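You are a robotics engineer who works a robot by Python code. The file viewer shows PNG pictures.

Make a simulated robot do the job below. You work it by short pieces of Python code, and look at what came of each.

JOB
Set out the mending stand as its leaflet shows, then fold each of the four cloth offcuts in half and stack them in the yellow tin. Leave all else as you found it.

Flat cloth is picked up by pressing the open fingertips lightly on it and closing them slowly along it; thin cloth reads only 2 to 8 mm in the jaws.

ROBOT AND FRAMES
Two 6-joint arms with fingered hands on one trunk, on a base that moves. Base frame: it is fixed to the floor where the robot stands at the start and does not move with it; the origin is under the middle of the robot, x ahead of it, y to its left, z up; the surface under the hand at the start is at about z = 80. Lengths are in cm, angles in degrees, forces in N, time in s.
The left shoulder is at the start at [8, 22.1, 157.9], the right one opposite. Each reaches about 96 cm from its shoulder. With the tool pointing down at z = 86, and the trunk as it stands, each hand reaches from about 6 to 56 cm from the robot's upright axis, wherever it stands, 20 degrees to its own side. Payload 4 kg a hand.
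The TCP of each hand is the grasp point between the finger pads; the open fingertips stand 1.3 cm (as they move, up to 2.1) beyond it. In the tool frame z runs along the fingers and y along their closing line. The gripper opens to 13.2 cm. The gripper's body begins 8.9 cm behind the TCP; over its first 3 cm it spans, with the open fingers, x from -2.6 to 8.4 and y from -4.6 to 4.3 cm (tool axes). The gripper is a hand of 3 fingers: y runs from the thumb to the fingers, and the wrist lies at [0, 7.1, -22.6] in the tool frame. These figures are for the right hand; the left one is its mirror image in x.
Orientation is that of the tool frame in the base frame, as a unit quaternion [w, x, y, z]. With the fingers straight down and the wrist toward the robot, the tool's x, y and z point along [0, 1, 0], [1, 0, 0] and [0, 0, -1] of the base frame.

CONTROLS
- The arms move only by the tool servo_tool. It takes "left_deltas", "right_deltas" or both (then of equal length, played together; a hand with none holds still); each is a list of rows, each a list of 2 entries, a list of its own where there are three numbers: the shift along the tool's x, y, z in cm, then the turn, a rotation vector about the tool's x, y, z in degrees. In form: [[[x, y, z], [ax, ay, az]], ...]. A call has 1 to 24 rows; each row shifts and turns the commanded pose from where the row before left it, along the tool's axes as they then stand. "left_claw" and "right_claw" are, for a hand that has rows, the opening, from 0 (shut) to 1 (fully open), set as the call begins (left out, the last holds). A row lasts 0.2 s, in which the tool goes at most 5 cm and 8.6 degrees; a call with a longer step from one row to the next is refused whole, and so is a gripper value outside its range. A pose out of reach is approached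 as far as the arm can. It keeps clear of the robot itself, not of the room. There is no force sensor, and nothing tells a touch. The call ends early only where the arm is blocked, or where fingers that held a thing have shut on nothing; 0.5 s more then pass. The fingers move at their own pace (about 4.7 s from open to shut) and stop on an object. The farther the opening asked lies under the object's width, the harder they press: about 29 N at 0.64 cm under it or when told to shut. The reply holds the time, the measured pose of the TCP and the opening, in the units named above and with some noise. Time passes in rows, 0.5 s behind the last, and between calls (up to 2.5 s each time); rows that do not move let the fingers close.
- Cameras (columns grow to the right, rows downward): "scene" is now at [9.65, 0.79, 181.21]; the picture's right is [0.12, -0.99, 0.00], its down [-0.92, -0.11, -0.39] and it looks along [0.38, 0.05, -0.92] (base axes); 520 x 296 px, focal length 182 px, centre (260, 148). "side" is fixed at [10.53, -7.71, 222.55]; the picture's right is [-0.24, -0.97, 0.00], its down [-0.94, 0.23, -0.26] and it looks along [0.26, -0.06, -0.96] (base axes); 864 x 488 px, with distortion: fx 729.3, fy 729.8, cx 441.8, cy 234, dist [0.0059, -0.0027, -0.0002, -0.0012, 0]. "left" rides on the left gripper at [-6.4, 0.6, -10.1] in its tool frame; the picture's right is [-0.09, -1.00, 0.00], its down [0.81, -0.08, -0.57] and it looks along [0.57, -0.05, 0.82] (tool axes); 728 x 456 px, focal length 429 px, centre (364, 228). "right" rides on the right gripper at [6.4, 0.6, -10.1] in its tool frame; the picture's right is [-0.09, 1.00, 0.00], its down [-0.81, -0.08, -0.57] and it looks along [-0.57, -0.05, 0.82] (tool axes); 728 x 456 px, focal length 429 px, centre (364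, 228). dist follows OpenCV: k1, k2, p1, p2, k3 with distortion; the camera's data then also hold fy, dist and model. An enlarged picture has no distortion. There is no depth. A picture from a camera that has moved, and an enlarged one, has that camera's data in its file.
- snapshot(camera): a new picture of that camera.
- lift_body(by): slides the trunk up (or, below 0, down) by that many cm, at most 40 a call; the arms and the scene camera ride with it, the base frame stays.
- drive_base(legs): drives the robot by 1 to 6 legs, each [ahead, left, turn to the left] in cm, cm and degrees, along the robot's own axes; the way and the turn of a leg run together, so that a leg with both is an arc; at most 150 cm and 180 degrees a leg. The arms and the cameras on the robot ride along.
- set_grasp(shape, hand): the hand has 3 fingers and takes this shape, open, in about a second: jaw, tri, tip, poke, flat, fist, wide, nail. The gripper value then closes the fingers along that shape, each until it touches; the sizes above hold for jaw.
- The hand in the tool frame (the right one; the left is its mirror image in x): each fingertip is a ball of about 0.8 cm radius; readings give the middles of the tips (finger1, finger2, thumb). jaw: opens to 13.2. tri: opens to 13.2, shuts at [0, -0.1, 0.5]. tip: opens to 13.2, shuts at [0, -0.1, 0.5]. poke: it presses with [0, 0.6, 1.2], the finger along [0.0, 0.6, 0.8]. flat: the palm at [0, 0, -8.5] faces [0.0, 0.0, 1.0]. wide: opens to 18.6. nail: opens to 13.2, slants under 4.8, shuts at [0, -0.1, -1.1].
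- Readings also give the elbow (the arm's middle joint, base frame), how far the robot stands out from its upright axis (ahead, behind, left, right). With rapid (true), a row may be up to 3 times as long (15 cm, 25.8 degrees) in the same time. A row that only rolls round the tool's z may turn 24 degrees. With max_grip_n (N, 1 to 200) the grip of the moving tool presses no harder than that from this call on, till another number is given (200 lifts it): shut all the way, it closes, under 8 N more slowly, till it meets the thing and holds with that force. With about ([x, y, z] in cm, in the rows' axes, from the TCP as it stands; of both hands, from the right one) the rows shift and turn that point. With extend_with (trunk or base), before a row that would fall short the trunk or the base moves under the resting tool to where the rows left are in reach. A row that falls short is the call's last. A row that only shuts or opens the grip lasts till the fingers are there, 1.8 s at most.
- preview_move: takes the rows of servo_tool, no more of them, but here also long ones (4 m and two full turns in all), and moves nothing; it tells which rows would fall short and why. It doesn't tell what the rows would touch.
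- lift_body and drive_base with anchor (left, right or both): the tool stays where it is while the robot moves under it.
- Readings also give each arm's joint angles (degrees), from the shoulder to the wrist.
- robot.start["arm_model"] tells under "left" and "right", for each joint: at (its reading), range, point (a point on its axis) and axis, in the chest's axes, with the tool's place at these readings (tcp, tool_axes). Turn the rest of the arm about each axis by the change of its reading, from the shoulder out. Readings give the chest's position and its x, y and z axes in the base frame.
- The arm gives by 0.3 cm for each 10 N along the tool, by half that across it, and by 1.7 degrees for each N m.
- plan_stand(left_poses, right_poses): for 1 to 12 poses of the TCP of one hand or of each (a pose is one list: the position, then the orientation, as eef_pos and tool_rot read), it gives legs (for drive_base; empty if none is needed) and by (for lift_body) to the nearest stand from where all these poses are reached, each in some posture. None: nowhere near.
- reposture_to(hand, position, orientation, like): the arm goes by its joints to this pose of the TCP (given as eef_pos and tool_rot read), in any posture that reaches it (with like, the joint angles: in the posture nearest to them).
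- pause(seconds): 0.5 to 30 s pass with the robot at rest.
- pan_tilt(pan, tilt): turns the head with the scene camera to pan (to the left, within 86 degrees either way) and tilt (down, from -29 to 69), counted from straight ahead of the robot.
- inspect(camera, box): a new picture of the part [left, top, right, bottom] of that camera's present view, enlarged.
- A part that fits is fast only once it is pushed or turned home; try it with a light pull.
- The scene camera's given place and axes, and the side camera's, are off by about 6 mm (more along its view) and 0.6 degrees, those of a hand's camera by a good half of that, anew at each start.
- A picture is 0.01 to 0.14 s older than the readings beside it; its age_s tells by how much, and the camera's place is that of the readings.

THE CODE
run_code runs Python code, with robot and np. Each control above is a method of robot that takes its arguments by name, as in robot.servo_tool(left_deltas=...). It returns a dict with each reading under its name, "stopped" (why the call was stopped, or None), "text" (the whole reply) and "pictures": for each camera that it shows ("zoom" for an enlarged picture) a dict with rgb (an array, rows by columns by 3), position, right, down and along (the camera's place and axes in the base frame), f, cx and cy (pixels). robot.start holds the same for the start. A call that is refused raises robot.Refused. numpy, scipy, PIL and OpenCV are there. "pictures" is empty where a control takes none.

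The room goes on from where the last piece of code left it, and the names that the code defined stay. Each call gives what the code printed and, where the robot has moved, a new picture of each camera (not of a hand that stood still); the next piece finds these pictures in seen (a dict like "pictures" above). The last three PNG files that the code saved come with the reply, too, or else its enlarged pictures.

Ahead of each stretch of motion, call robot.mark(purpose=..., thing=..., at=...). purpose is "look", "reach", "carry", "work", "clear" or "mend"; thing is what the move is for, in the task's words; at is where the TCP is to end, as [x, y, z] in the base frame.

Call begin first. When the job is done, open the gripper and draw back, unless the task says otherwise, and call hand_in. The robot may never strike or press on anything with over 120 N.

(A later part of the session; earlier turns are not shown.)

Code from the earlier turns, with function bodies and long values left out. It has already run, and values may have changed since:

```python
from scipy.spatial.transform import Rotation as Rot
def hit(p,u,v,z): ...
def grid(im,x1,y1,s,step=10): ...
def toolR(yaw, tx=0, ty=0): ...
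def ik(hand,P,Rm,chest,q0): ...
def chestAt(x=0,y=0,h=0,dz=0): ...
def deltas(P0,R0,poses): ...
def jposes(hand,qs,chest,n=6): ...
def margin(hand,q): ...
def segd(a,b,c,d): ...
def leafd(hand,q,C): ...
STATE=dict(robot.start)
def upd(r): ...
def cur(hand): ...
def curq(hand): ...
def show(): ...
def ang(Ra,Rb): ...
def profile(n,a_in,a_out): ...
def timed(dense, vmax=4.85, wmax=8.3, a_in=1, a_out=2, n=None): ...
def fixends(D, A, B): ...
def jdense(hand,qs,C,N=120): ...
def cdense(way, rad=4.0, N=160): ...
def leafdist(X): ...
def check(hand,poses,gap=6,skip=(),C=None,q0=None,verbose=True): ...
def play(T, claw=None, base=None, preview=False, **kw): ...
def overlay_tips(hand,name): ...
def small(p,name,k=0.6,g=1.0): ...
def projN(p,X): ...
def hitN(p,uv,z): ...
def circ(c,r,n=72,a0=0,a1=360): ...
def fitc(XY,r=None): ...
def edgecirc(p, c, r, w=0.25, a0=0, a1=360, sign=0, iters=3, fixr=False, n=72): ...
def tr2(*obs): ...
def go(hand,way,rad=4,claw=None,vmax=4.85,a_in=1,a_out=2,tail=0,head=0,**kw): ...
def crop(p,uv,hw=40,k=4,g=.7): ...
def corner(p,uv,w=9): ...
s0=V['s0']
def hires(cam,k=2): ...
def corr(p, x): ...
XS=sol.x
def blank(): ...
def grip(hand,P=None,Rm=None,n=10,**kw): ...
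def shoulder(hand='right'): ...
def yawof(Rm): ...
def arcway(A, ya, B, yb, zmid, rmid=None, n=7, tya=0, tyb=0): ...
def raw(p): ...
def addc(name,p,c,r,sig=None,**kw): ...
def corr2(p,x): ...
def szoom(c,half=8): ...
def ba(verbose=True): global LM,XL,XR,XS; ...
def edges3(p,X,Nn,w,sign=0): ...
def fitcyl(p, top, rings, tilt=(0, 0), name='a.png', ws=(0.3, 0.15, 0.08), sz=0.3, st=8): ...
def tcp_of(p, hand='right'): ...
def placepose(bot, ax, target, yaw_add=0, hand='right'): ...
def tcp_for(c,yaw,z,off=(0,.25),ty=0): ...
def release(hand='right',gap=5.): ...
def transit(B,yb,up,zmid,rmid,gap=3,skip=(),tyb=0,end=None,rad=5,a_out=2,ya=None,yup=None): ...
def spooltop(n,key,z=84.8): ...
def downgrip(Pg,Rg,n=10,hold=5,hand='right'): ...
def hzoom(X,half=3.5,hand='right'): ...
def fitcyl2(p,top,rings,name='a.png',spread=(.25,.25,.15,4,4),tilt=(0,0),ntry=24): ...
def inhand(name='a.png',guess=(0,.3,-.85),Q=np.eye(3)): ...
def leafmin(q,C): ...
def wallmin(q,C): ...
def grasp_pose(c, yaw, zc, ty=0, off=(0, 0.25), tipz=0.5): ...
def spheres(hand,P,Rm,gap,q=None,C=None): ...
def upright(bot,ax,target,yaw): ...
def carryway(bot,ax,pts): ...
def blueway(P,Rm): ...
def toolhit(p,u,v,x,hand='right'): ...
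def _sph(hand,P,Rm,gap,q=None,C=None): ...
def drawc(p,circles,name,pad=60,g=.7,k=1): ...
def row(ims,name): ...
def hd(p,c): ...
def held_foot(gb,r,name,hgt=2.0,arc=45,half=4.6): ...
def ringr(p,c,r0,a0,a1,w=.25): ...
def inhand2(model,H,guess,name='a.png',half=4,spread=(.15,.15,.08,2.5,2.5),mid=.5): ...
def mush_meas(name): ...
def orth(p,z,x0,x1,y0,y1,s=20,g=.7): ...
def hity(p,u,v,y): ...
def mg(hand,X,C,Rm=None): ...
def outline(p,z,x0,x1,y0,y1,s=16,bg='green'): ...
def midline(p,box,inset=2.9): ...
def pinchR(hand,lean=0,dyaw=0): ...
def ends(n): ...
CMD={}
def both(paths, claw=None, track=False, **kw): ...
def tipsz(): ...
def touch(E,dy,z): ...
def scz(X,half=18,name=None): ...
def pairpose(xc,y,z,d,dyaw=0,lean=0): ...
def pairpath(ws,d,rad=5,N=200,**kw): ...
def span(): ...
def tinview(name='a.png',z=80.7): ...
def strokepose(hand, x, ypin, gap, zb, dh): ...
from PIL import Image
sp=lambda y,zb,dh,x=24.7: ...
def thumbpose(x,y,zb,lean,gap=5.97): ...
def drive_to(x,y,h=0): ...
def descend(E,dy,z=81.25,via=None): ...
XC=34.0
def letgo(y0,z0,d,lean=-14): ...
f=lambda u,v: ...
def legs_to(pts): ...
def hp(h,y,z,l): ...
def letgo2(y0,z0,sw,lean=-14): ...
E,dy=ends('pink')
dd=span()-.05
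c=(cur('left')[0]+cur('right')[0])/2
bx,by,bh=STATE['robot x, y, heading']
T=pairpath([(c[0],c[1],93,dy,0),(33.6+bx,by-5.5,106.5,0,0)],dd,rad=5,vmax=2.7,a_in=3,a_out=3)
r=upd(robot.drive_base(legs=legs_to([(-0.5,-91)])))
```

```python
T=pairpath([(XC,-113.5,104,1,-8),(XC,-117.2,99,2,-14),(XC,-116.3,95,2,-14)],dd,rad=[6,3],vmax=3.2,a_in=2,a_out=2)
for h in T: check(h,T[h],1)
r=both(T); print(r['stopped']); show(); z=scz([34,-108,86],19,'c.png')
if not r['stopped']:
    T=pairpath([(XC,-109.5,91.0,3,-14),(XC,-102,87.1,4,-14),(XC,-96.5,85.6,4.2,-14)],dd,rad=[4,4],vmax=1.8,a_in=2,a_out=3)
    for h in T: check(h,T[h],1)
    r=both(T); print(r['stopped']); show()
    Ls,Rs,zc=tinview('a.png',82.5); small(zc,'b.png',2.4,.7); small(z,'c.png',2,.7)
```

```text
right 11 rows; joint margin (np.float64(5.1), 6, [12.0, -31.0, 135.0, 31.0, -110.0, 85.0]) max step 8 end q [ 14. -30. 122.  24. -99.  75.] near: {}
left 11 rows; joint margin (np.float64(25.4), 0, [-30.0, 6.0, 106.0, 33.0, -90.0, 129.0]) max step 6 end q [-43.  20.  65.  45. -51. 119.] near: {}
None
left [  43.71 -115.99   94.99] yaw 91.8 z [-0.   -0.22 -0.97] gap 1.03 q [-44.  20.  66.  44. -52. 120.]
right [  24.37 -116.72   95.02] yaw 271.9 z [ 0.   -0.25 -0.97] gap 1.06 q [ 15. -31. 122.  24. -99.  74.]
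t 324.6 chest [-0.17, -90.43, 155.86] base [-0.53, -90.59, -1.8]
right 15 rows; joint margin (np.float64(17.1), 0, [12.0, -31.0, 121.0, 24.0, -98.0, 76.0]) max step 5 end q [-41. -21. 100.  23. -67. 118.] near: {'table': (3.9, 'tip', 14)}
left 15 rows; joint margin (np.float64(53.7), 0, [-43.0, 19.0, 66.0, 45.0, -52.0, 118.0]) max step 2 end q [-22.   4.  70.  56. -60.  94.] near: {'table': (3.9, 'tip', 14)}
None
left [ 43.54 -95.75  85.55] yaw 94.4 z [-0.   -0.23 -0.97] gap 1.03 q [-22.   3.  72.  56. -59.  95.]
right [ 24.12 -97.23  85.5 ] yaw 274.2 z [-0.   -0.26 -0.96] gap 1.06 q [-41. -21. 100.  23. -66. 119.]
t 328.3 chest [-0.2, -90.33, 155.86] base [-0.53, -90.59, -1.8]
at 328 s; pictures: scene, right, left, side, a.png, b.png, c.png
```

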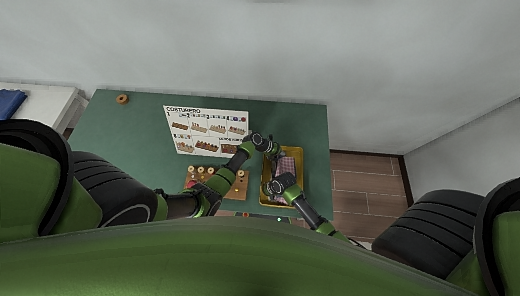

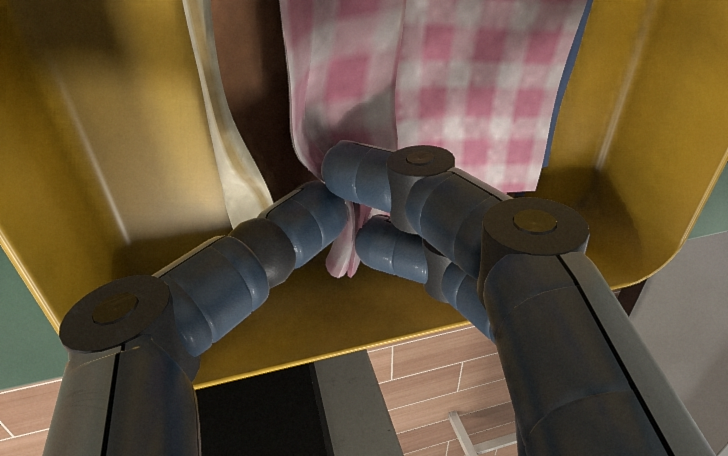

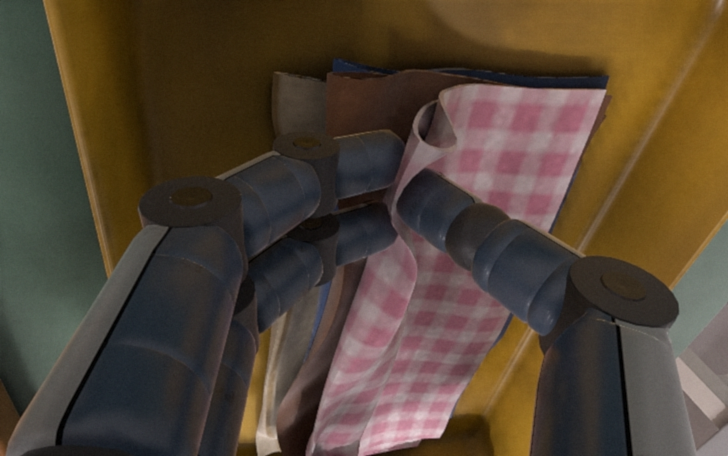

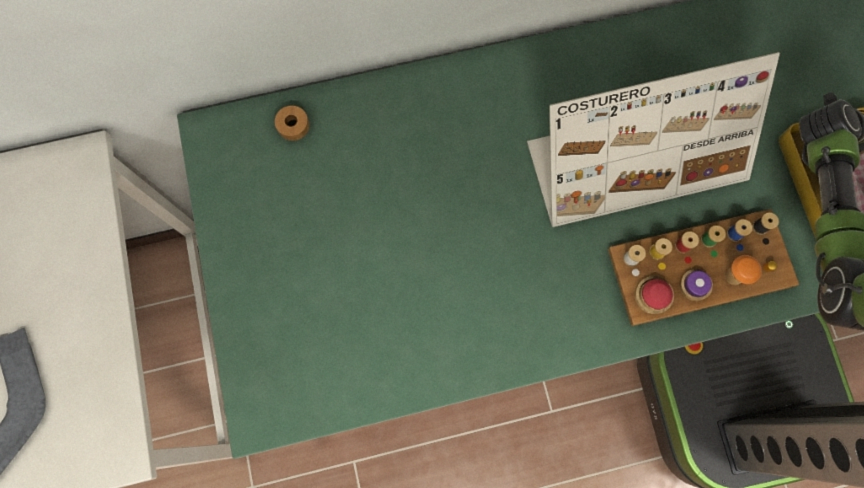

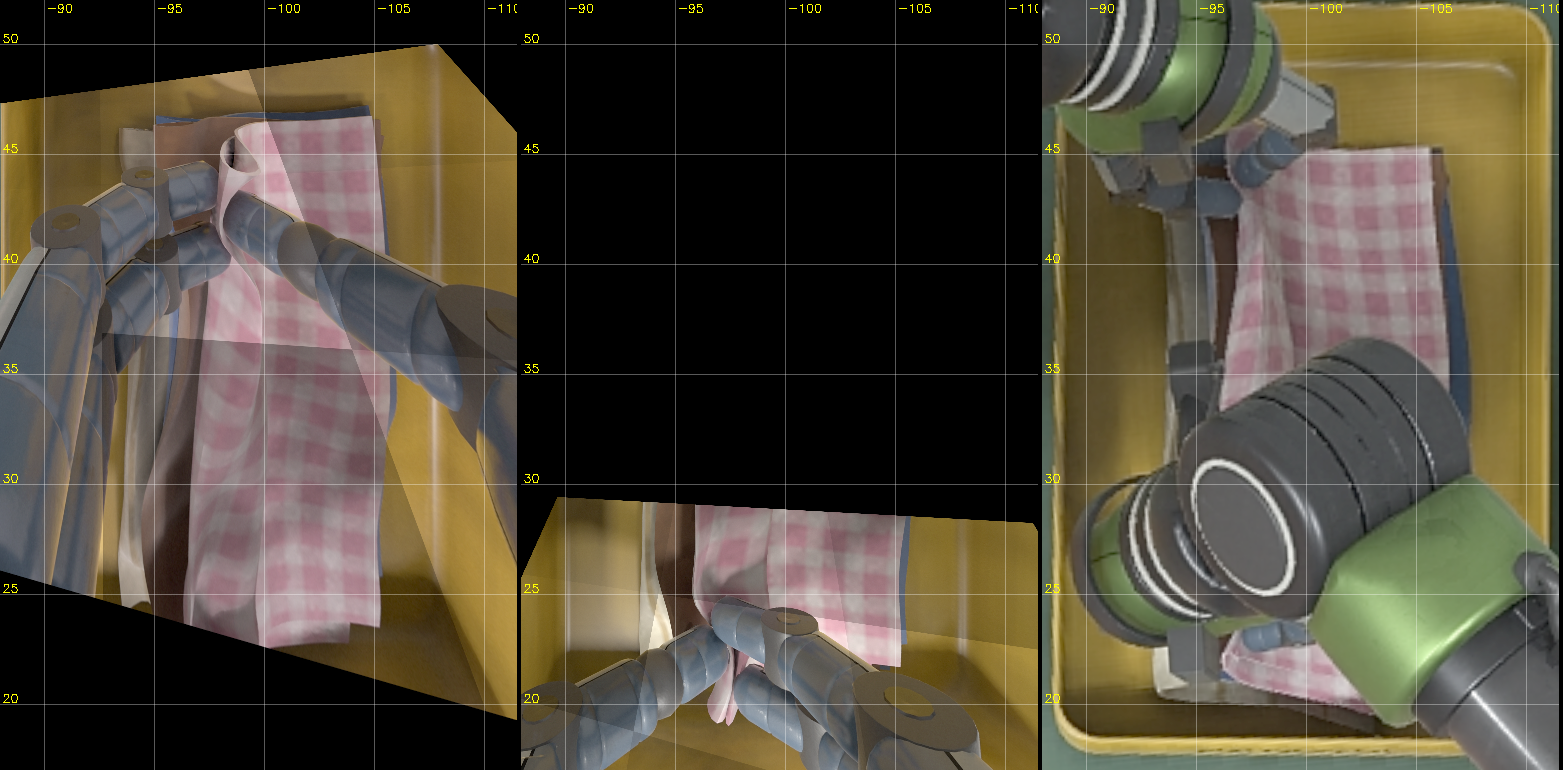

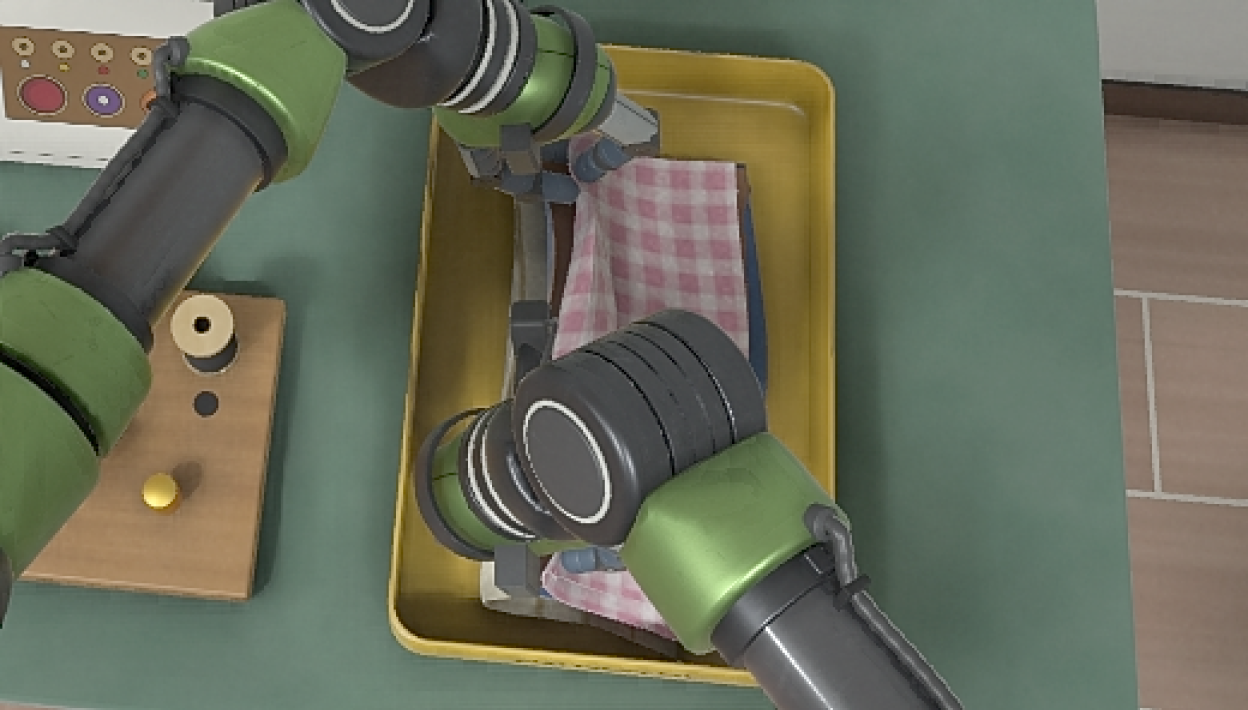

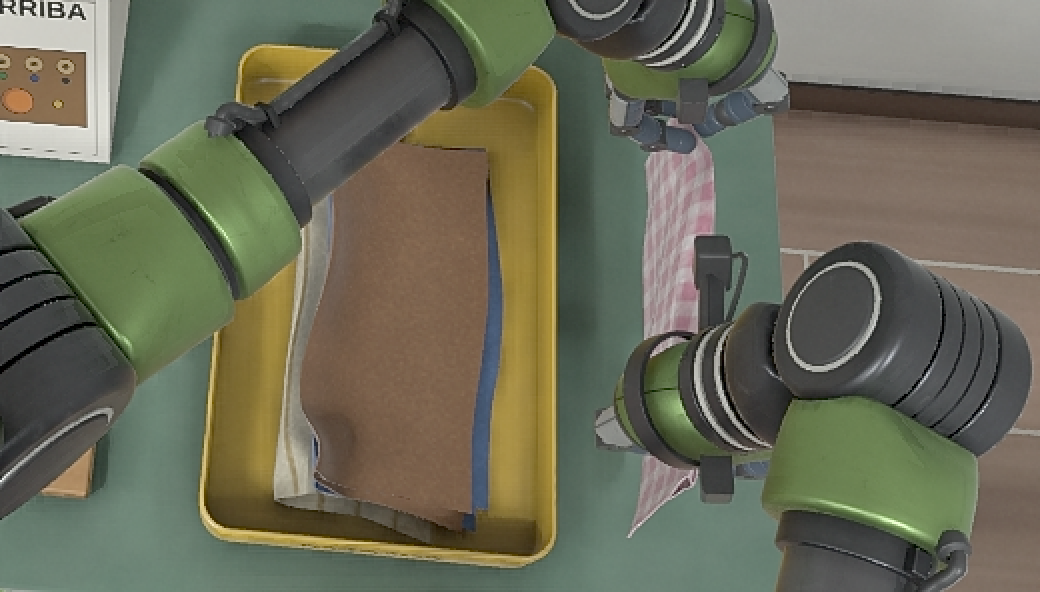

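```python
def hp(h,y,z,l):
    P,Rm=pairpose(XC,0,z,dd,4.2,l)[h]; return np.array([P[0],y,z]),Rm
y0={h:CMD[h][0][1] for h in('right','left')}; print(y0)
T=letgo2(y0,85.6,{'right':4.6,'left':3.4})
robot.mark(purpose='clear',thing='pink checked cloth offcut',at=T['right'][-1][0].round(1).tolist())
r=both(T,claw={'left':3.2/13.2,'right':3.2/13.2},track=True); print(r['stopped']); show()
Ls,Rs,zc=tinview('a.png',82.5); small(zc,'b.png',2.4,.7)
```

```text
{'right': np.float64(-97.21261563500214), 'left': np.float64(-95.78738436499786)}
None
left [ 43.6  -92.32  94.93] yaw 94.4 z [-0.    0.02 -1.  ] gap 3.19 q [-24.   1.  94.  34. -75. 118.]
right [ 24.13 -92.64  94.86] yaw 274.2 z [-0.01 -0.02 -1.  ] gap 3.12 q [-39. -24. 117.  34. -72. 118.]
t 331.9 chest [-0.2, -90.33, 155.85] base [-0.53, -90.59, -1.8]
at 332 s; pictures: scene, right, left, side, a.png, b.png
```

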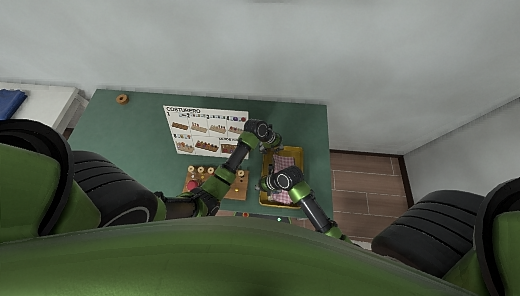

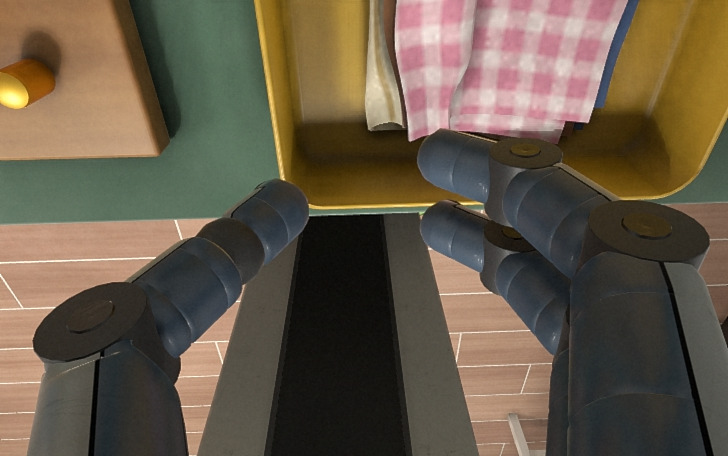

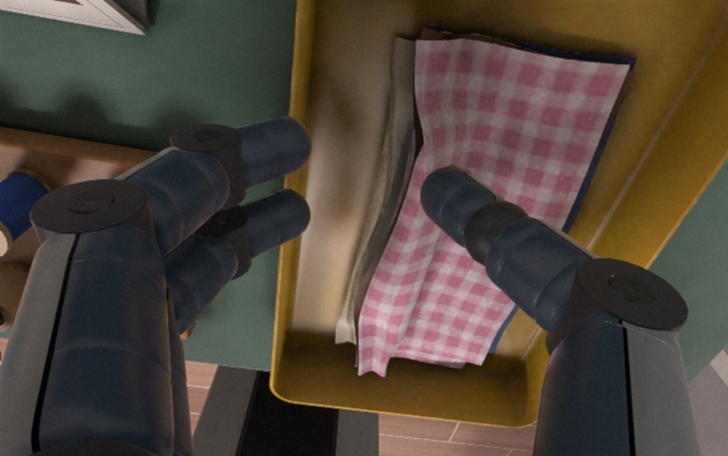

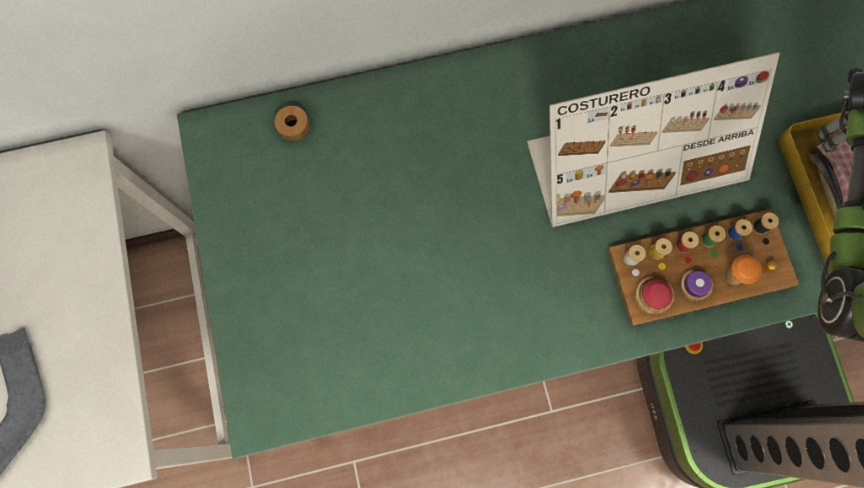

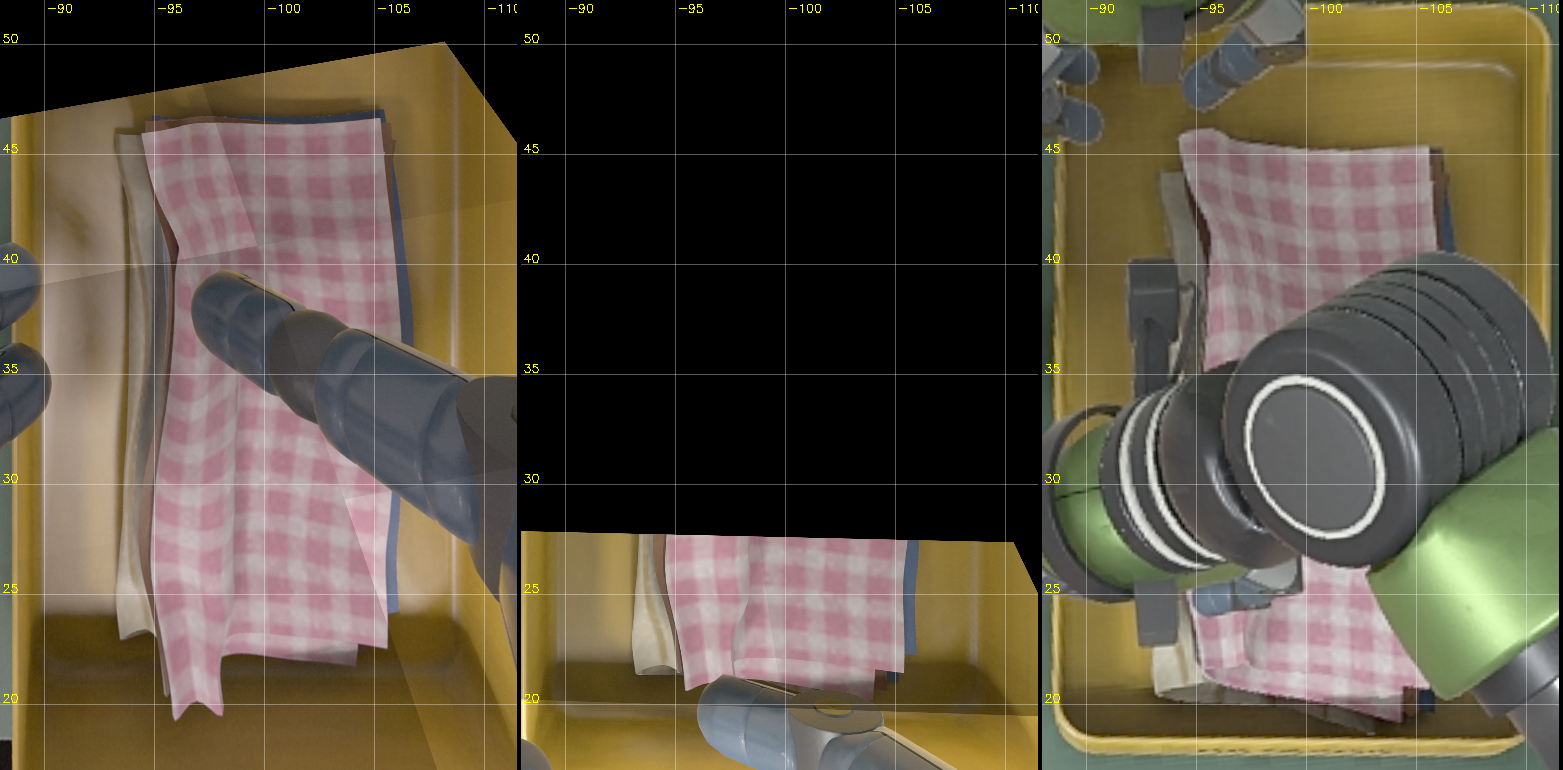

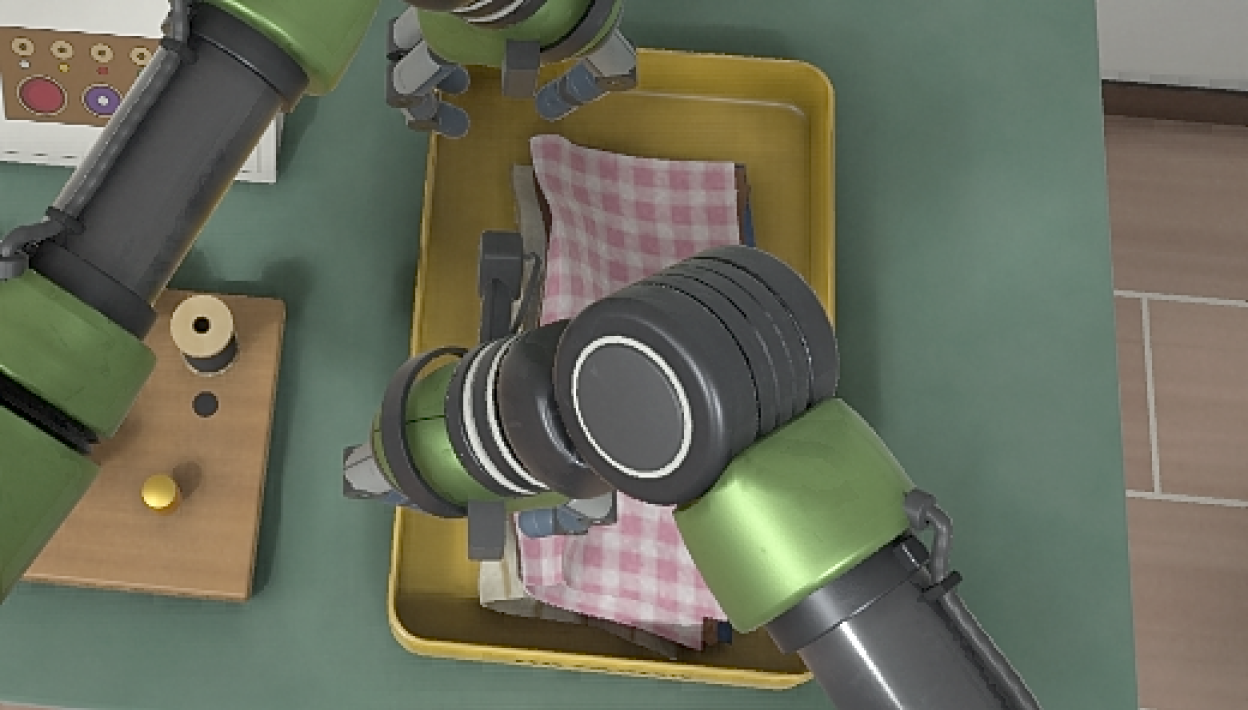

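```python
a=hzoom([22.5,-98.5,83.5],5,'right'); b=hzoom([24,-98.5,83.5],5.5,'left'); c_=scz([22,-99,82],4)
small(a,'a.png',1.6,.7); small(b,'b.png',1.6,.7); small(c_,'c.png',2.6,.8)
```

```text
at 332 s; pictures: a.png, b.png, c.png
```

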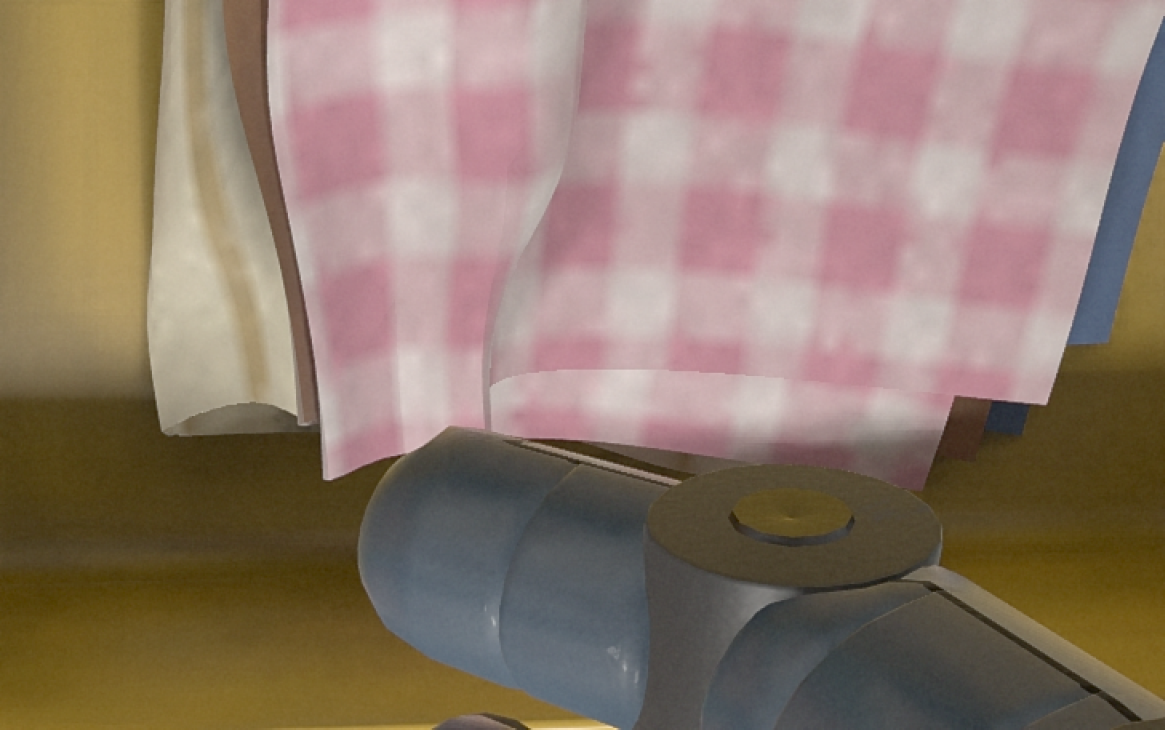

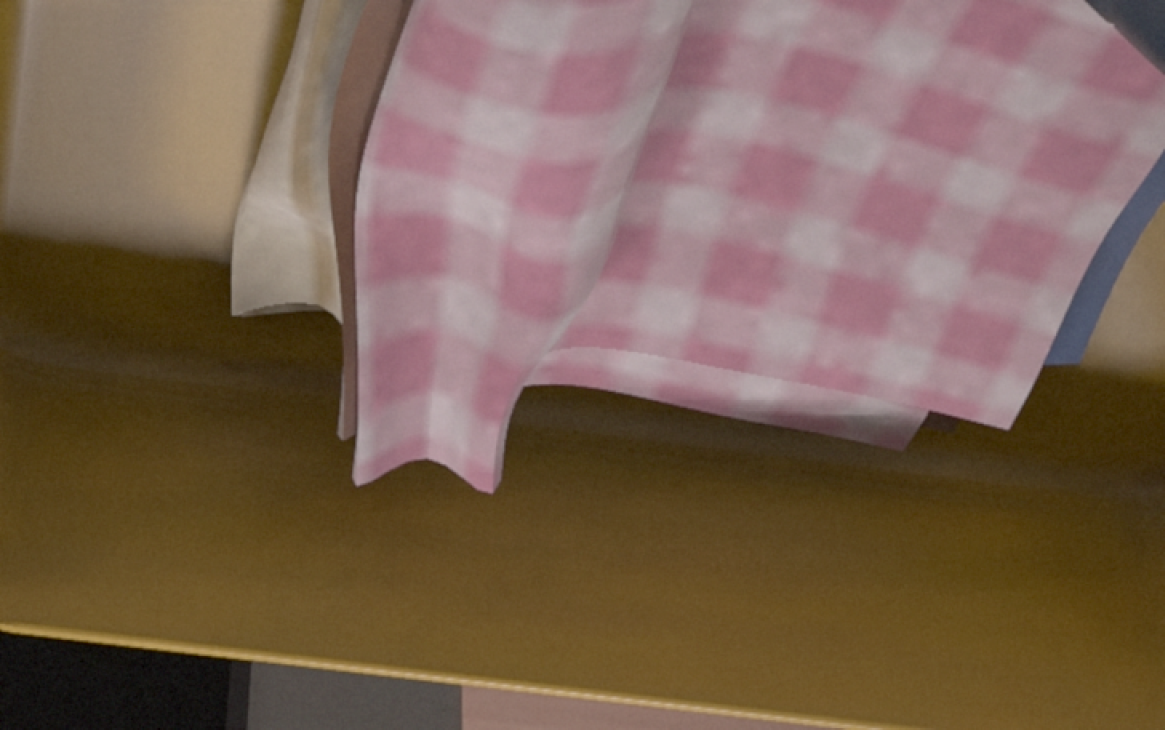

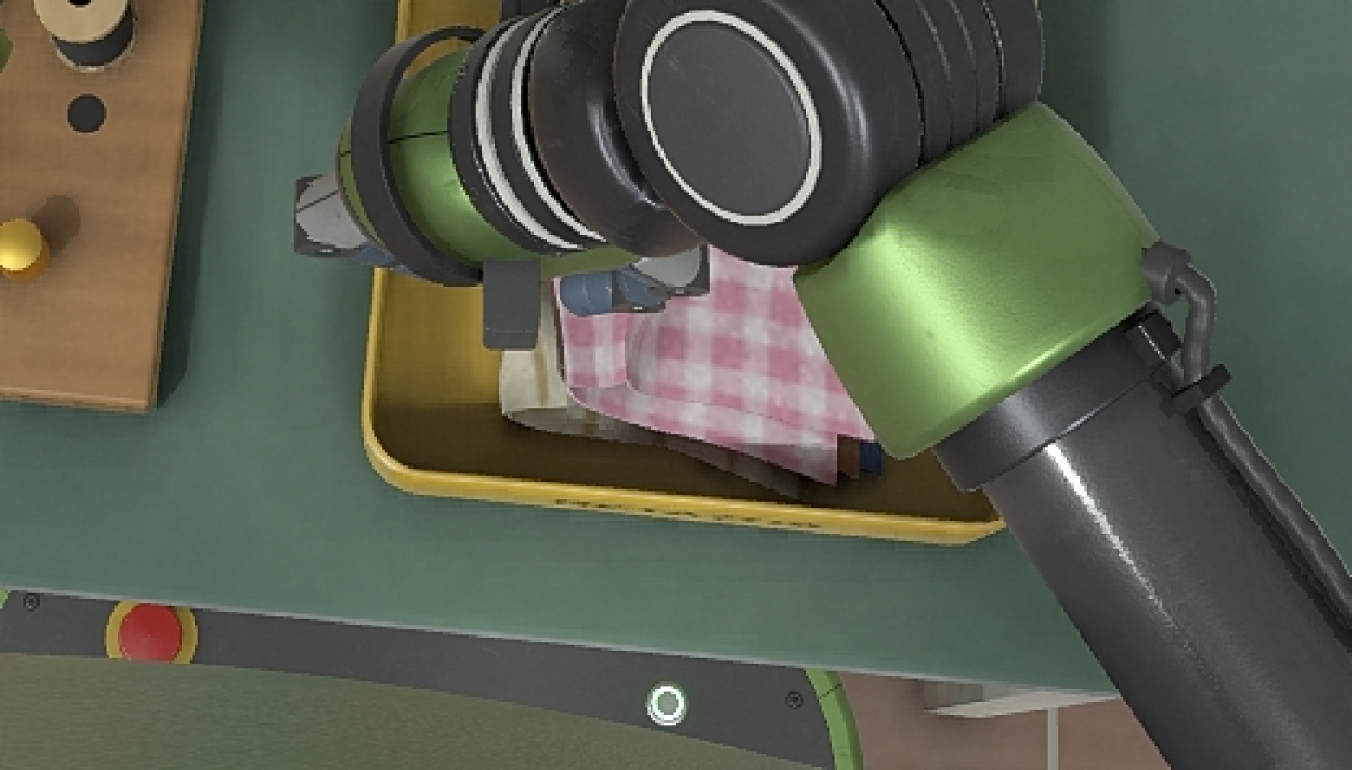

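```python
f=lambda u,v:(u/1.6,v/1.6)
for nm,pa,pb in(('pink fold',(326,480),(357,486)),('brown cusp',(303,426),(343,440)),('pink top corner',(1048,405),(1010,430)),('pink low corner',(922,492),(906,449)),('pink trough',(520,373),(562,348)),('blue corner',(1111,343),(1080,364)),('striped fold',(163,436),(232,316))):
    print(nm,tr2((a,f(*pa)),(b,f(*pb))))
print(hit(b,*f(493,492),85),hit(b,*f(493,492),84.5))
blank()
```

```text
pink fold (array([ 21.3 , -95.48,  83.99]), [0.19, 0.19])
brown cusp (array([ 21.93, -95.17,  83.7 ]), [0.17, 0.17])
pink top corner (array([  20.78, -106.41,   81.01]), [0.12, 0.12])
pink low corner (array([  19.13, -105.26,   80.32]), [0.15, 0.15])
pink trough (array([ 21.58, -98.61,  81.17]), [0.23, 0.23])
blue corner (array([  21.27, -107.73,   79.88]), [0.1, 0.1])
striped fold (array([ 20.54, -93.47,  80.54]), [0.19, 0.19])
[ 22.89 -97.37  85.  ] [ 22.21 -97.52  84.5 ]
at 332 s; pictures: a.png
```

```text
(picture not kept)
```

```python
S4=corr2(hires('side',4),XS)
A=grid(orth(corr2(s0,XS),82,12,86,-100,20,7.5,.7),86,20,7.5,10); B=grid(orth(S4,82,12,86,-100,20,7.5,.7),86,20,7.5,10)
Image.fromarray(np.vstack([A,B])).save('a.png')
im=S4['rgb'][330:1400,2130:3300]; Image.fromarray(im).save('b.png')
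TG={'right':(np.array([23.,-114,101]),toolR(272)),'left':(np.array([35.,-78,105]),toolR(90))}
D={h:cdense([cur(h),TG[h]],3,100) for h in TG}; T=timed(D,vmax=3.0,a_in=2,a_out=3)
for h in T: check(h,T[h],13.2)
play(T,preview=True)
```

```text
right 10 rows; joint margin (-0.2, 9, [25.0, -31.0, 130.0, 38.0, -115.0, 74.0]) max step 10 end q [  25.  -31.  130.   38. -115.   74.] near: {}
left 10 rows; joint margin (np.float64(12.0), 9, [-3.0, -15.0, 126.0, 41.0, -103.0, 108.0]) max step 5 end q [  -3.  -15.  126.   41. -103.  108.] near: {}
["right hand would fall short: row 8, 9, 10 (row 8: the arm would meet the robot's body; short by 0.8 cm and 0.0 degrees; the last pose is in reach with the trunk moved by -60.0 cm; with extend_with the robot looks for a place from which the rows are in reach)"]
at 332 s; pictures: scene, side, a.png, b.png
```

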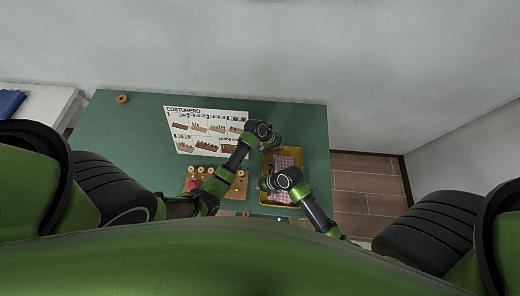

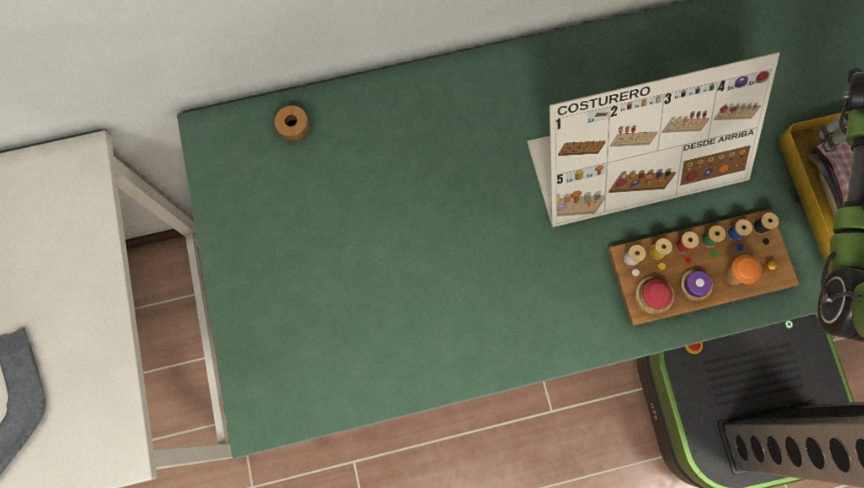

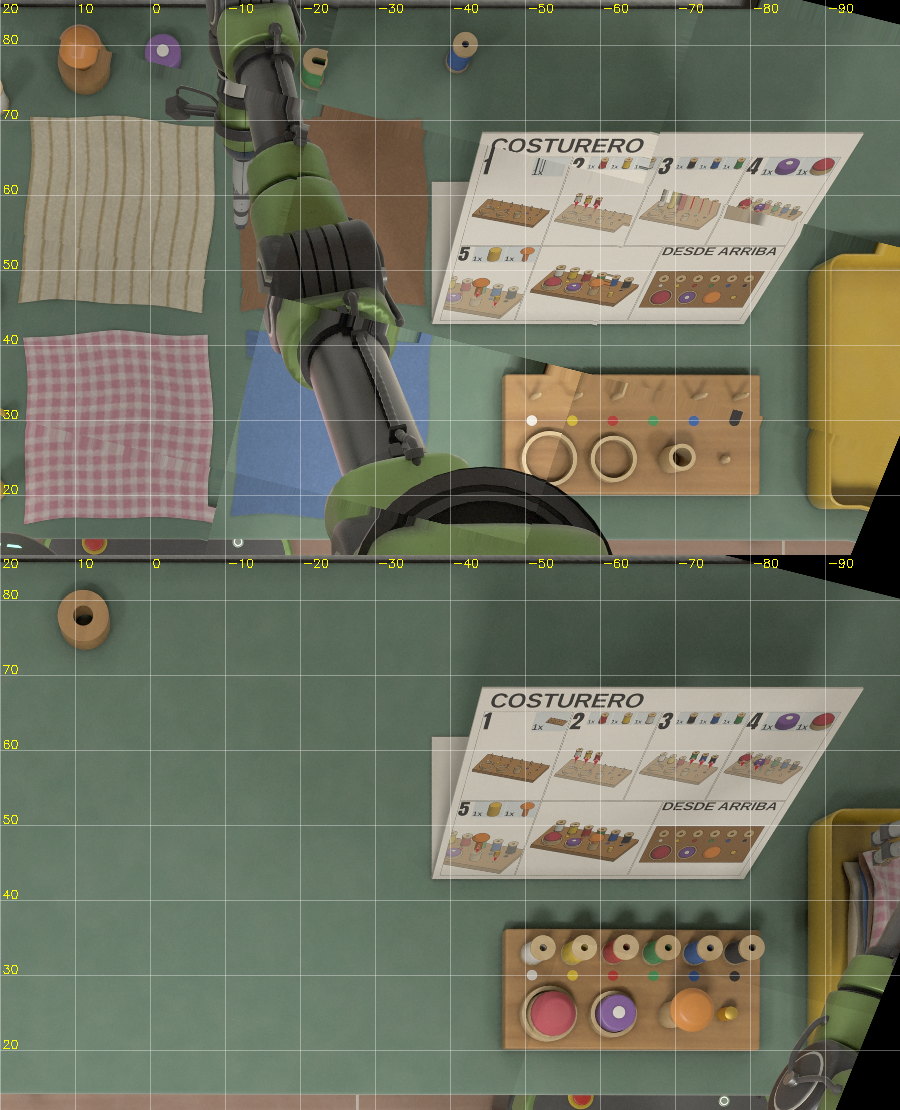

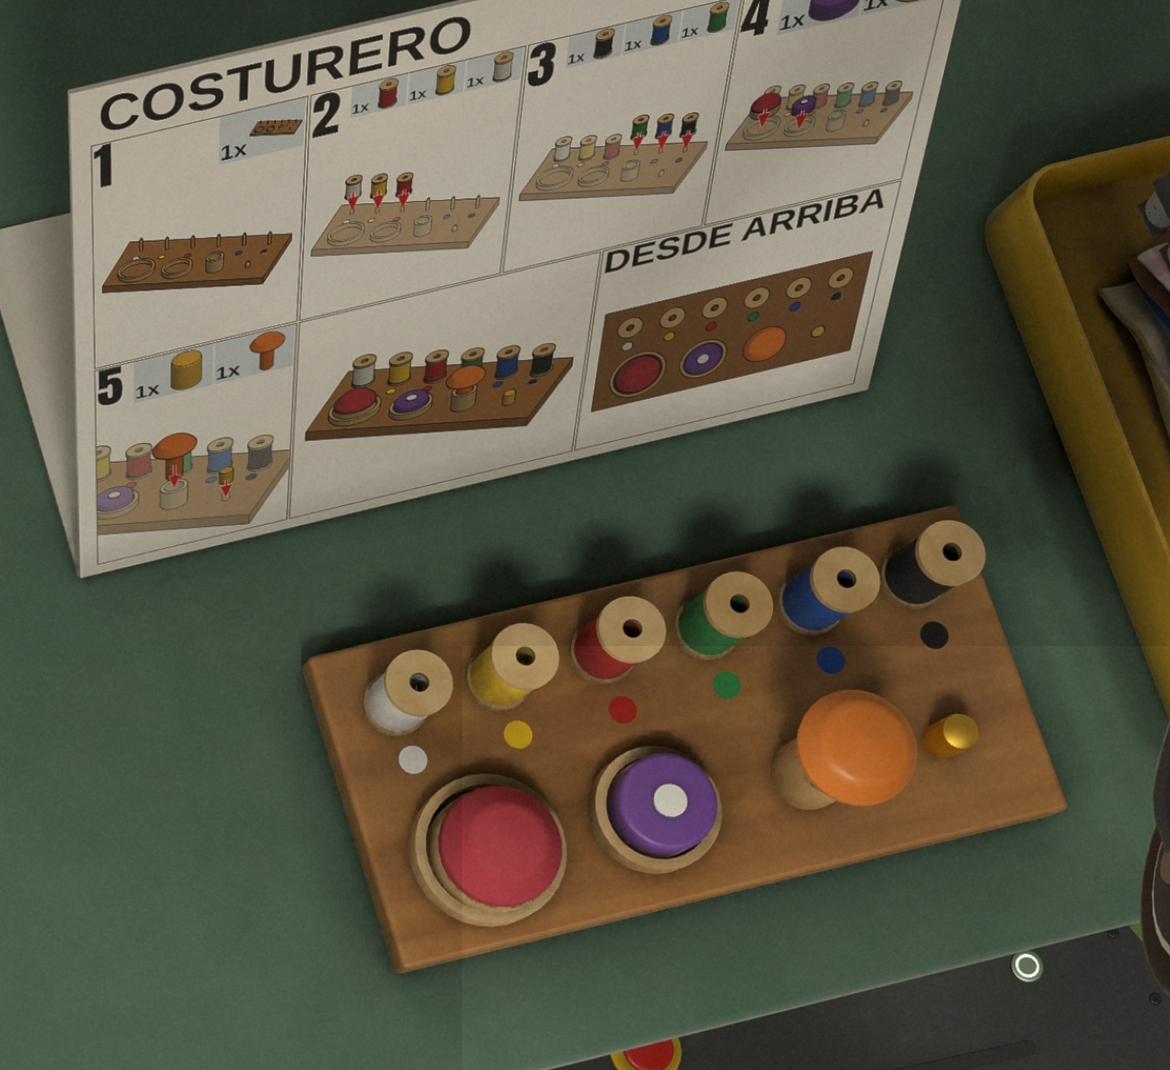

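```python
TG={'right':(np.array([24.,-111,103]),Rot.from_euler('x',-8,degrees=True).as_matrix()@toolR(258)),'left':(np.array([35.,-80,104]),toolR(92))}
D={h:cdense([cur(h),TG[h]],3,100) for h in TG}; T=timed(D,vmax=2.4,a_in=2,a_out=3)
for h in T: T[h]+=[T[h][-1]]*max(0,17-len(T[h]))
for h in T: check(h,T[h],13.2)
r=play(T,preview=True)
if 'every row is in reach' in r['text']:
    T=timed(D,n=17,a_in=2,a_out=3)
    robot.mark(purpose='clear',thing='stacked cloth offcuts in the yellow tin',at=TG['right'][0].tolist())
    r=both(T,claw={'left':1,'right':1}); print(r['stopped']); show()
    zc=scz([34,-100,82],19); small(zc,'a.png',2.6,.8)
    Image.fromarray(grid(orth(zc,82.3,16,53,-112,-87,24,.8),53,-87,24,5)).save('b.png')
```

```text
right 17 rows; joint margin (np.float64(10.4), 16, [5.0, -35.0, 137.0, 32.0, -96.0, 100.0]) max step 6 end q [  5. -35. 137.  32. -96. 100.] near: {}
left 17 rows; joint margin (np.float64(17.2), 16, [-8.0, -16.0, 125.0, 40.0, -98.0, 111.0]) max step 4 end q [ -8. -16. 125.  40. -98. 111.] near: {}
['every row is in reach']
None
left [ 34.95 -80.06 104.02] yaw 91.9 z [ 0.  0. -1.] gap 13.11 q [ -8. -16. 126.  39. -97. 111.]
right [  23.99 -110.9   102.97] yaw 258.0 z [ 0.   -0.14 -0.99] gap 13.15 q [  6. -35. 137.  32. -96.  99.]
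t 336.5 chest [-0.3, -90.29, 155.86] base [-0.53, -90.59, -1.8]
at 337 s; pictures: scene, right, left, side, a.png, b.png
```

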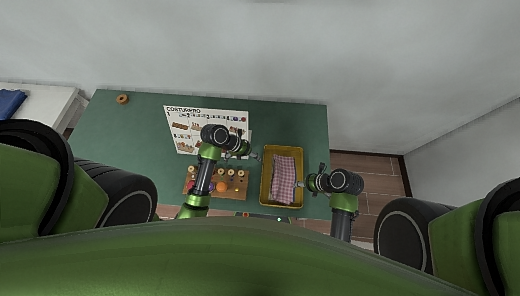

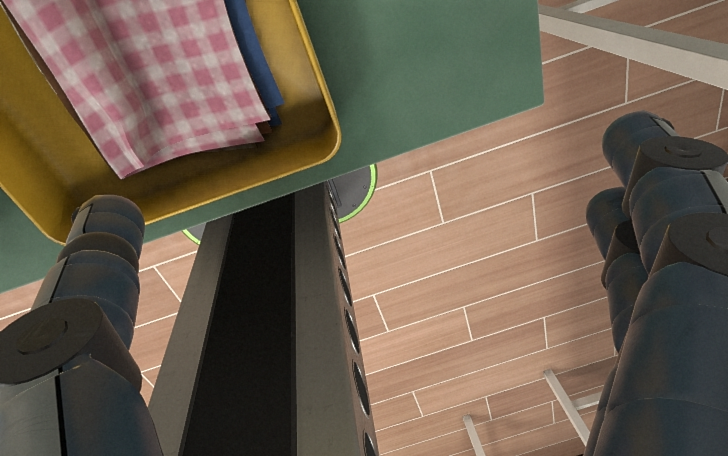

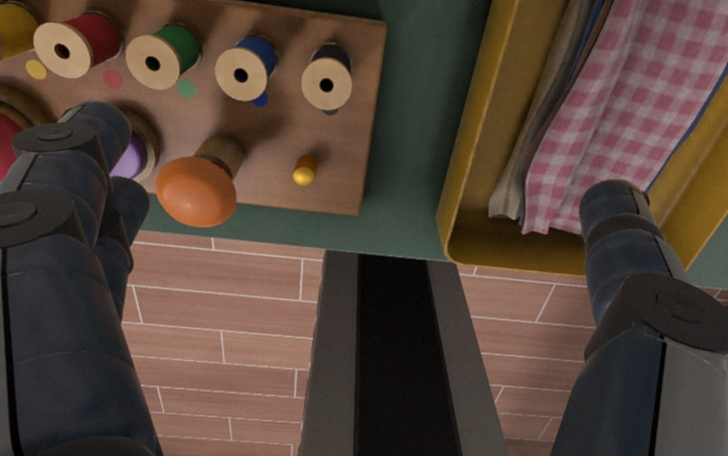

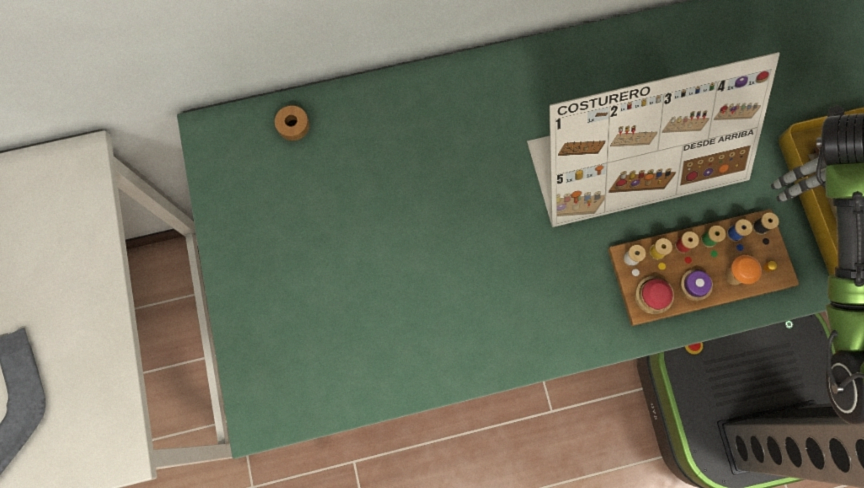

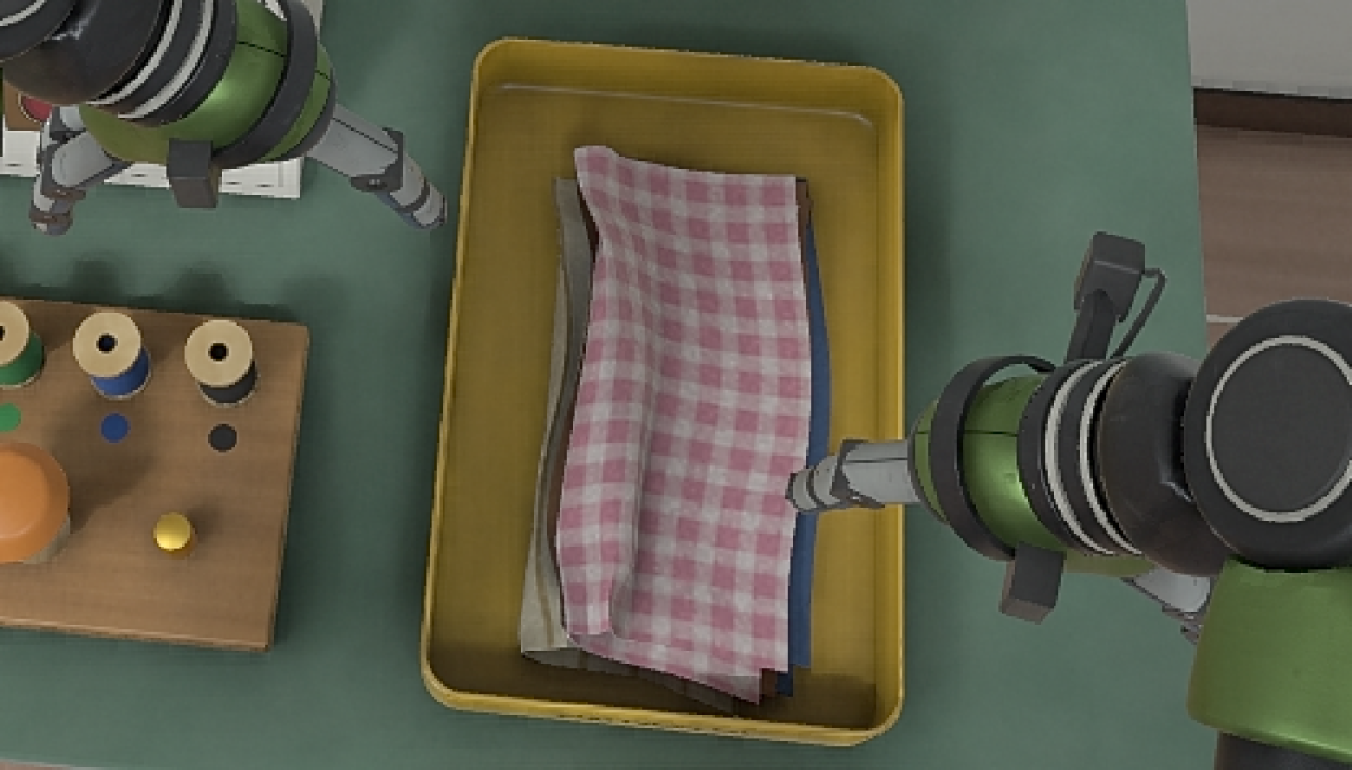

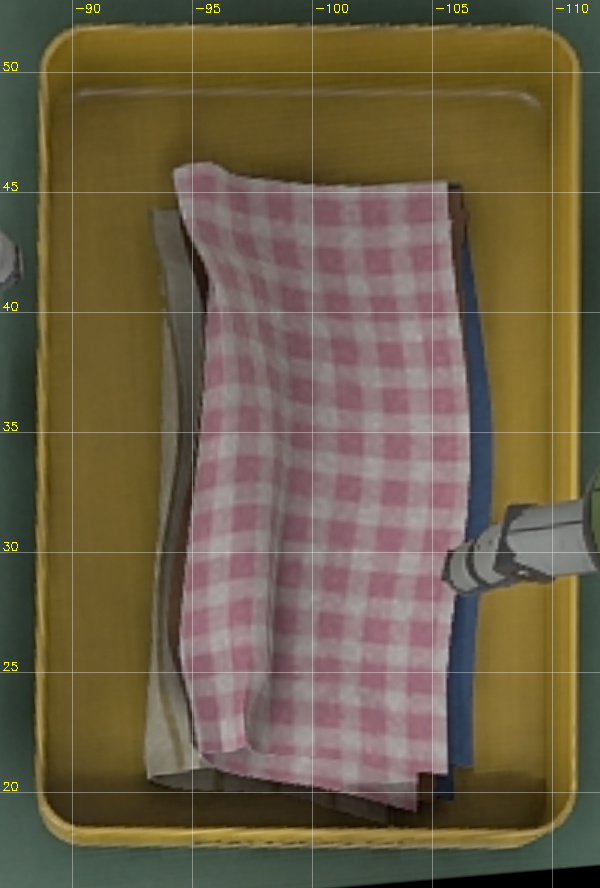

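Request:
hand_in()

```text
Handed in.
```

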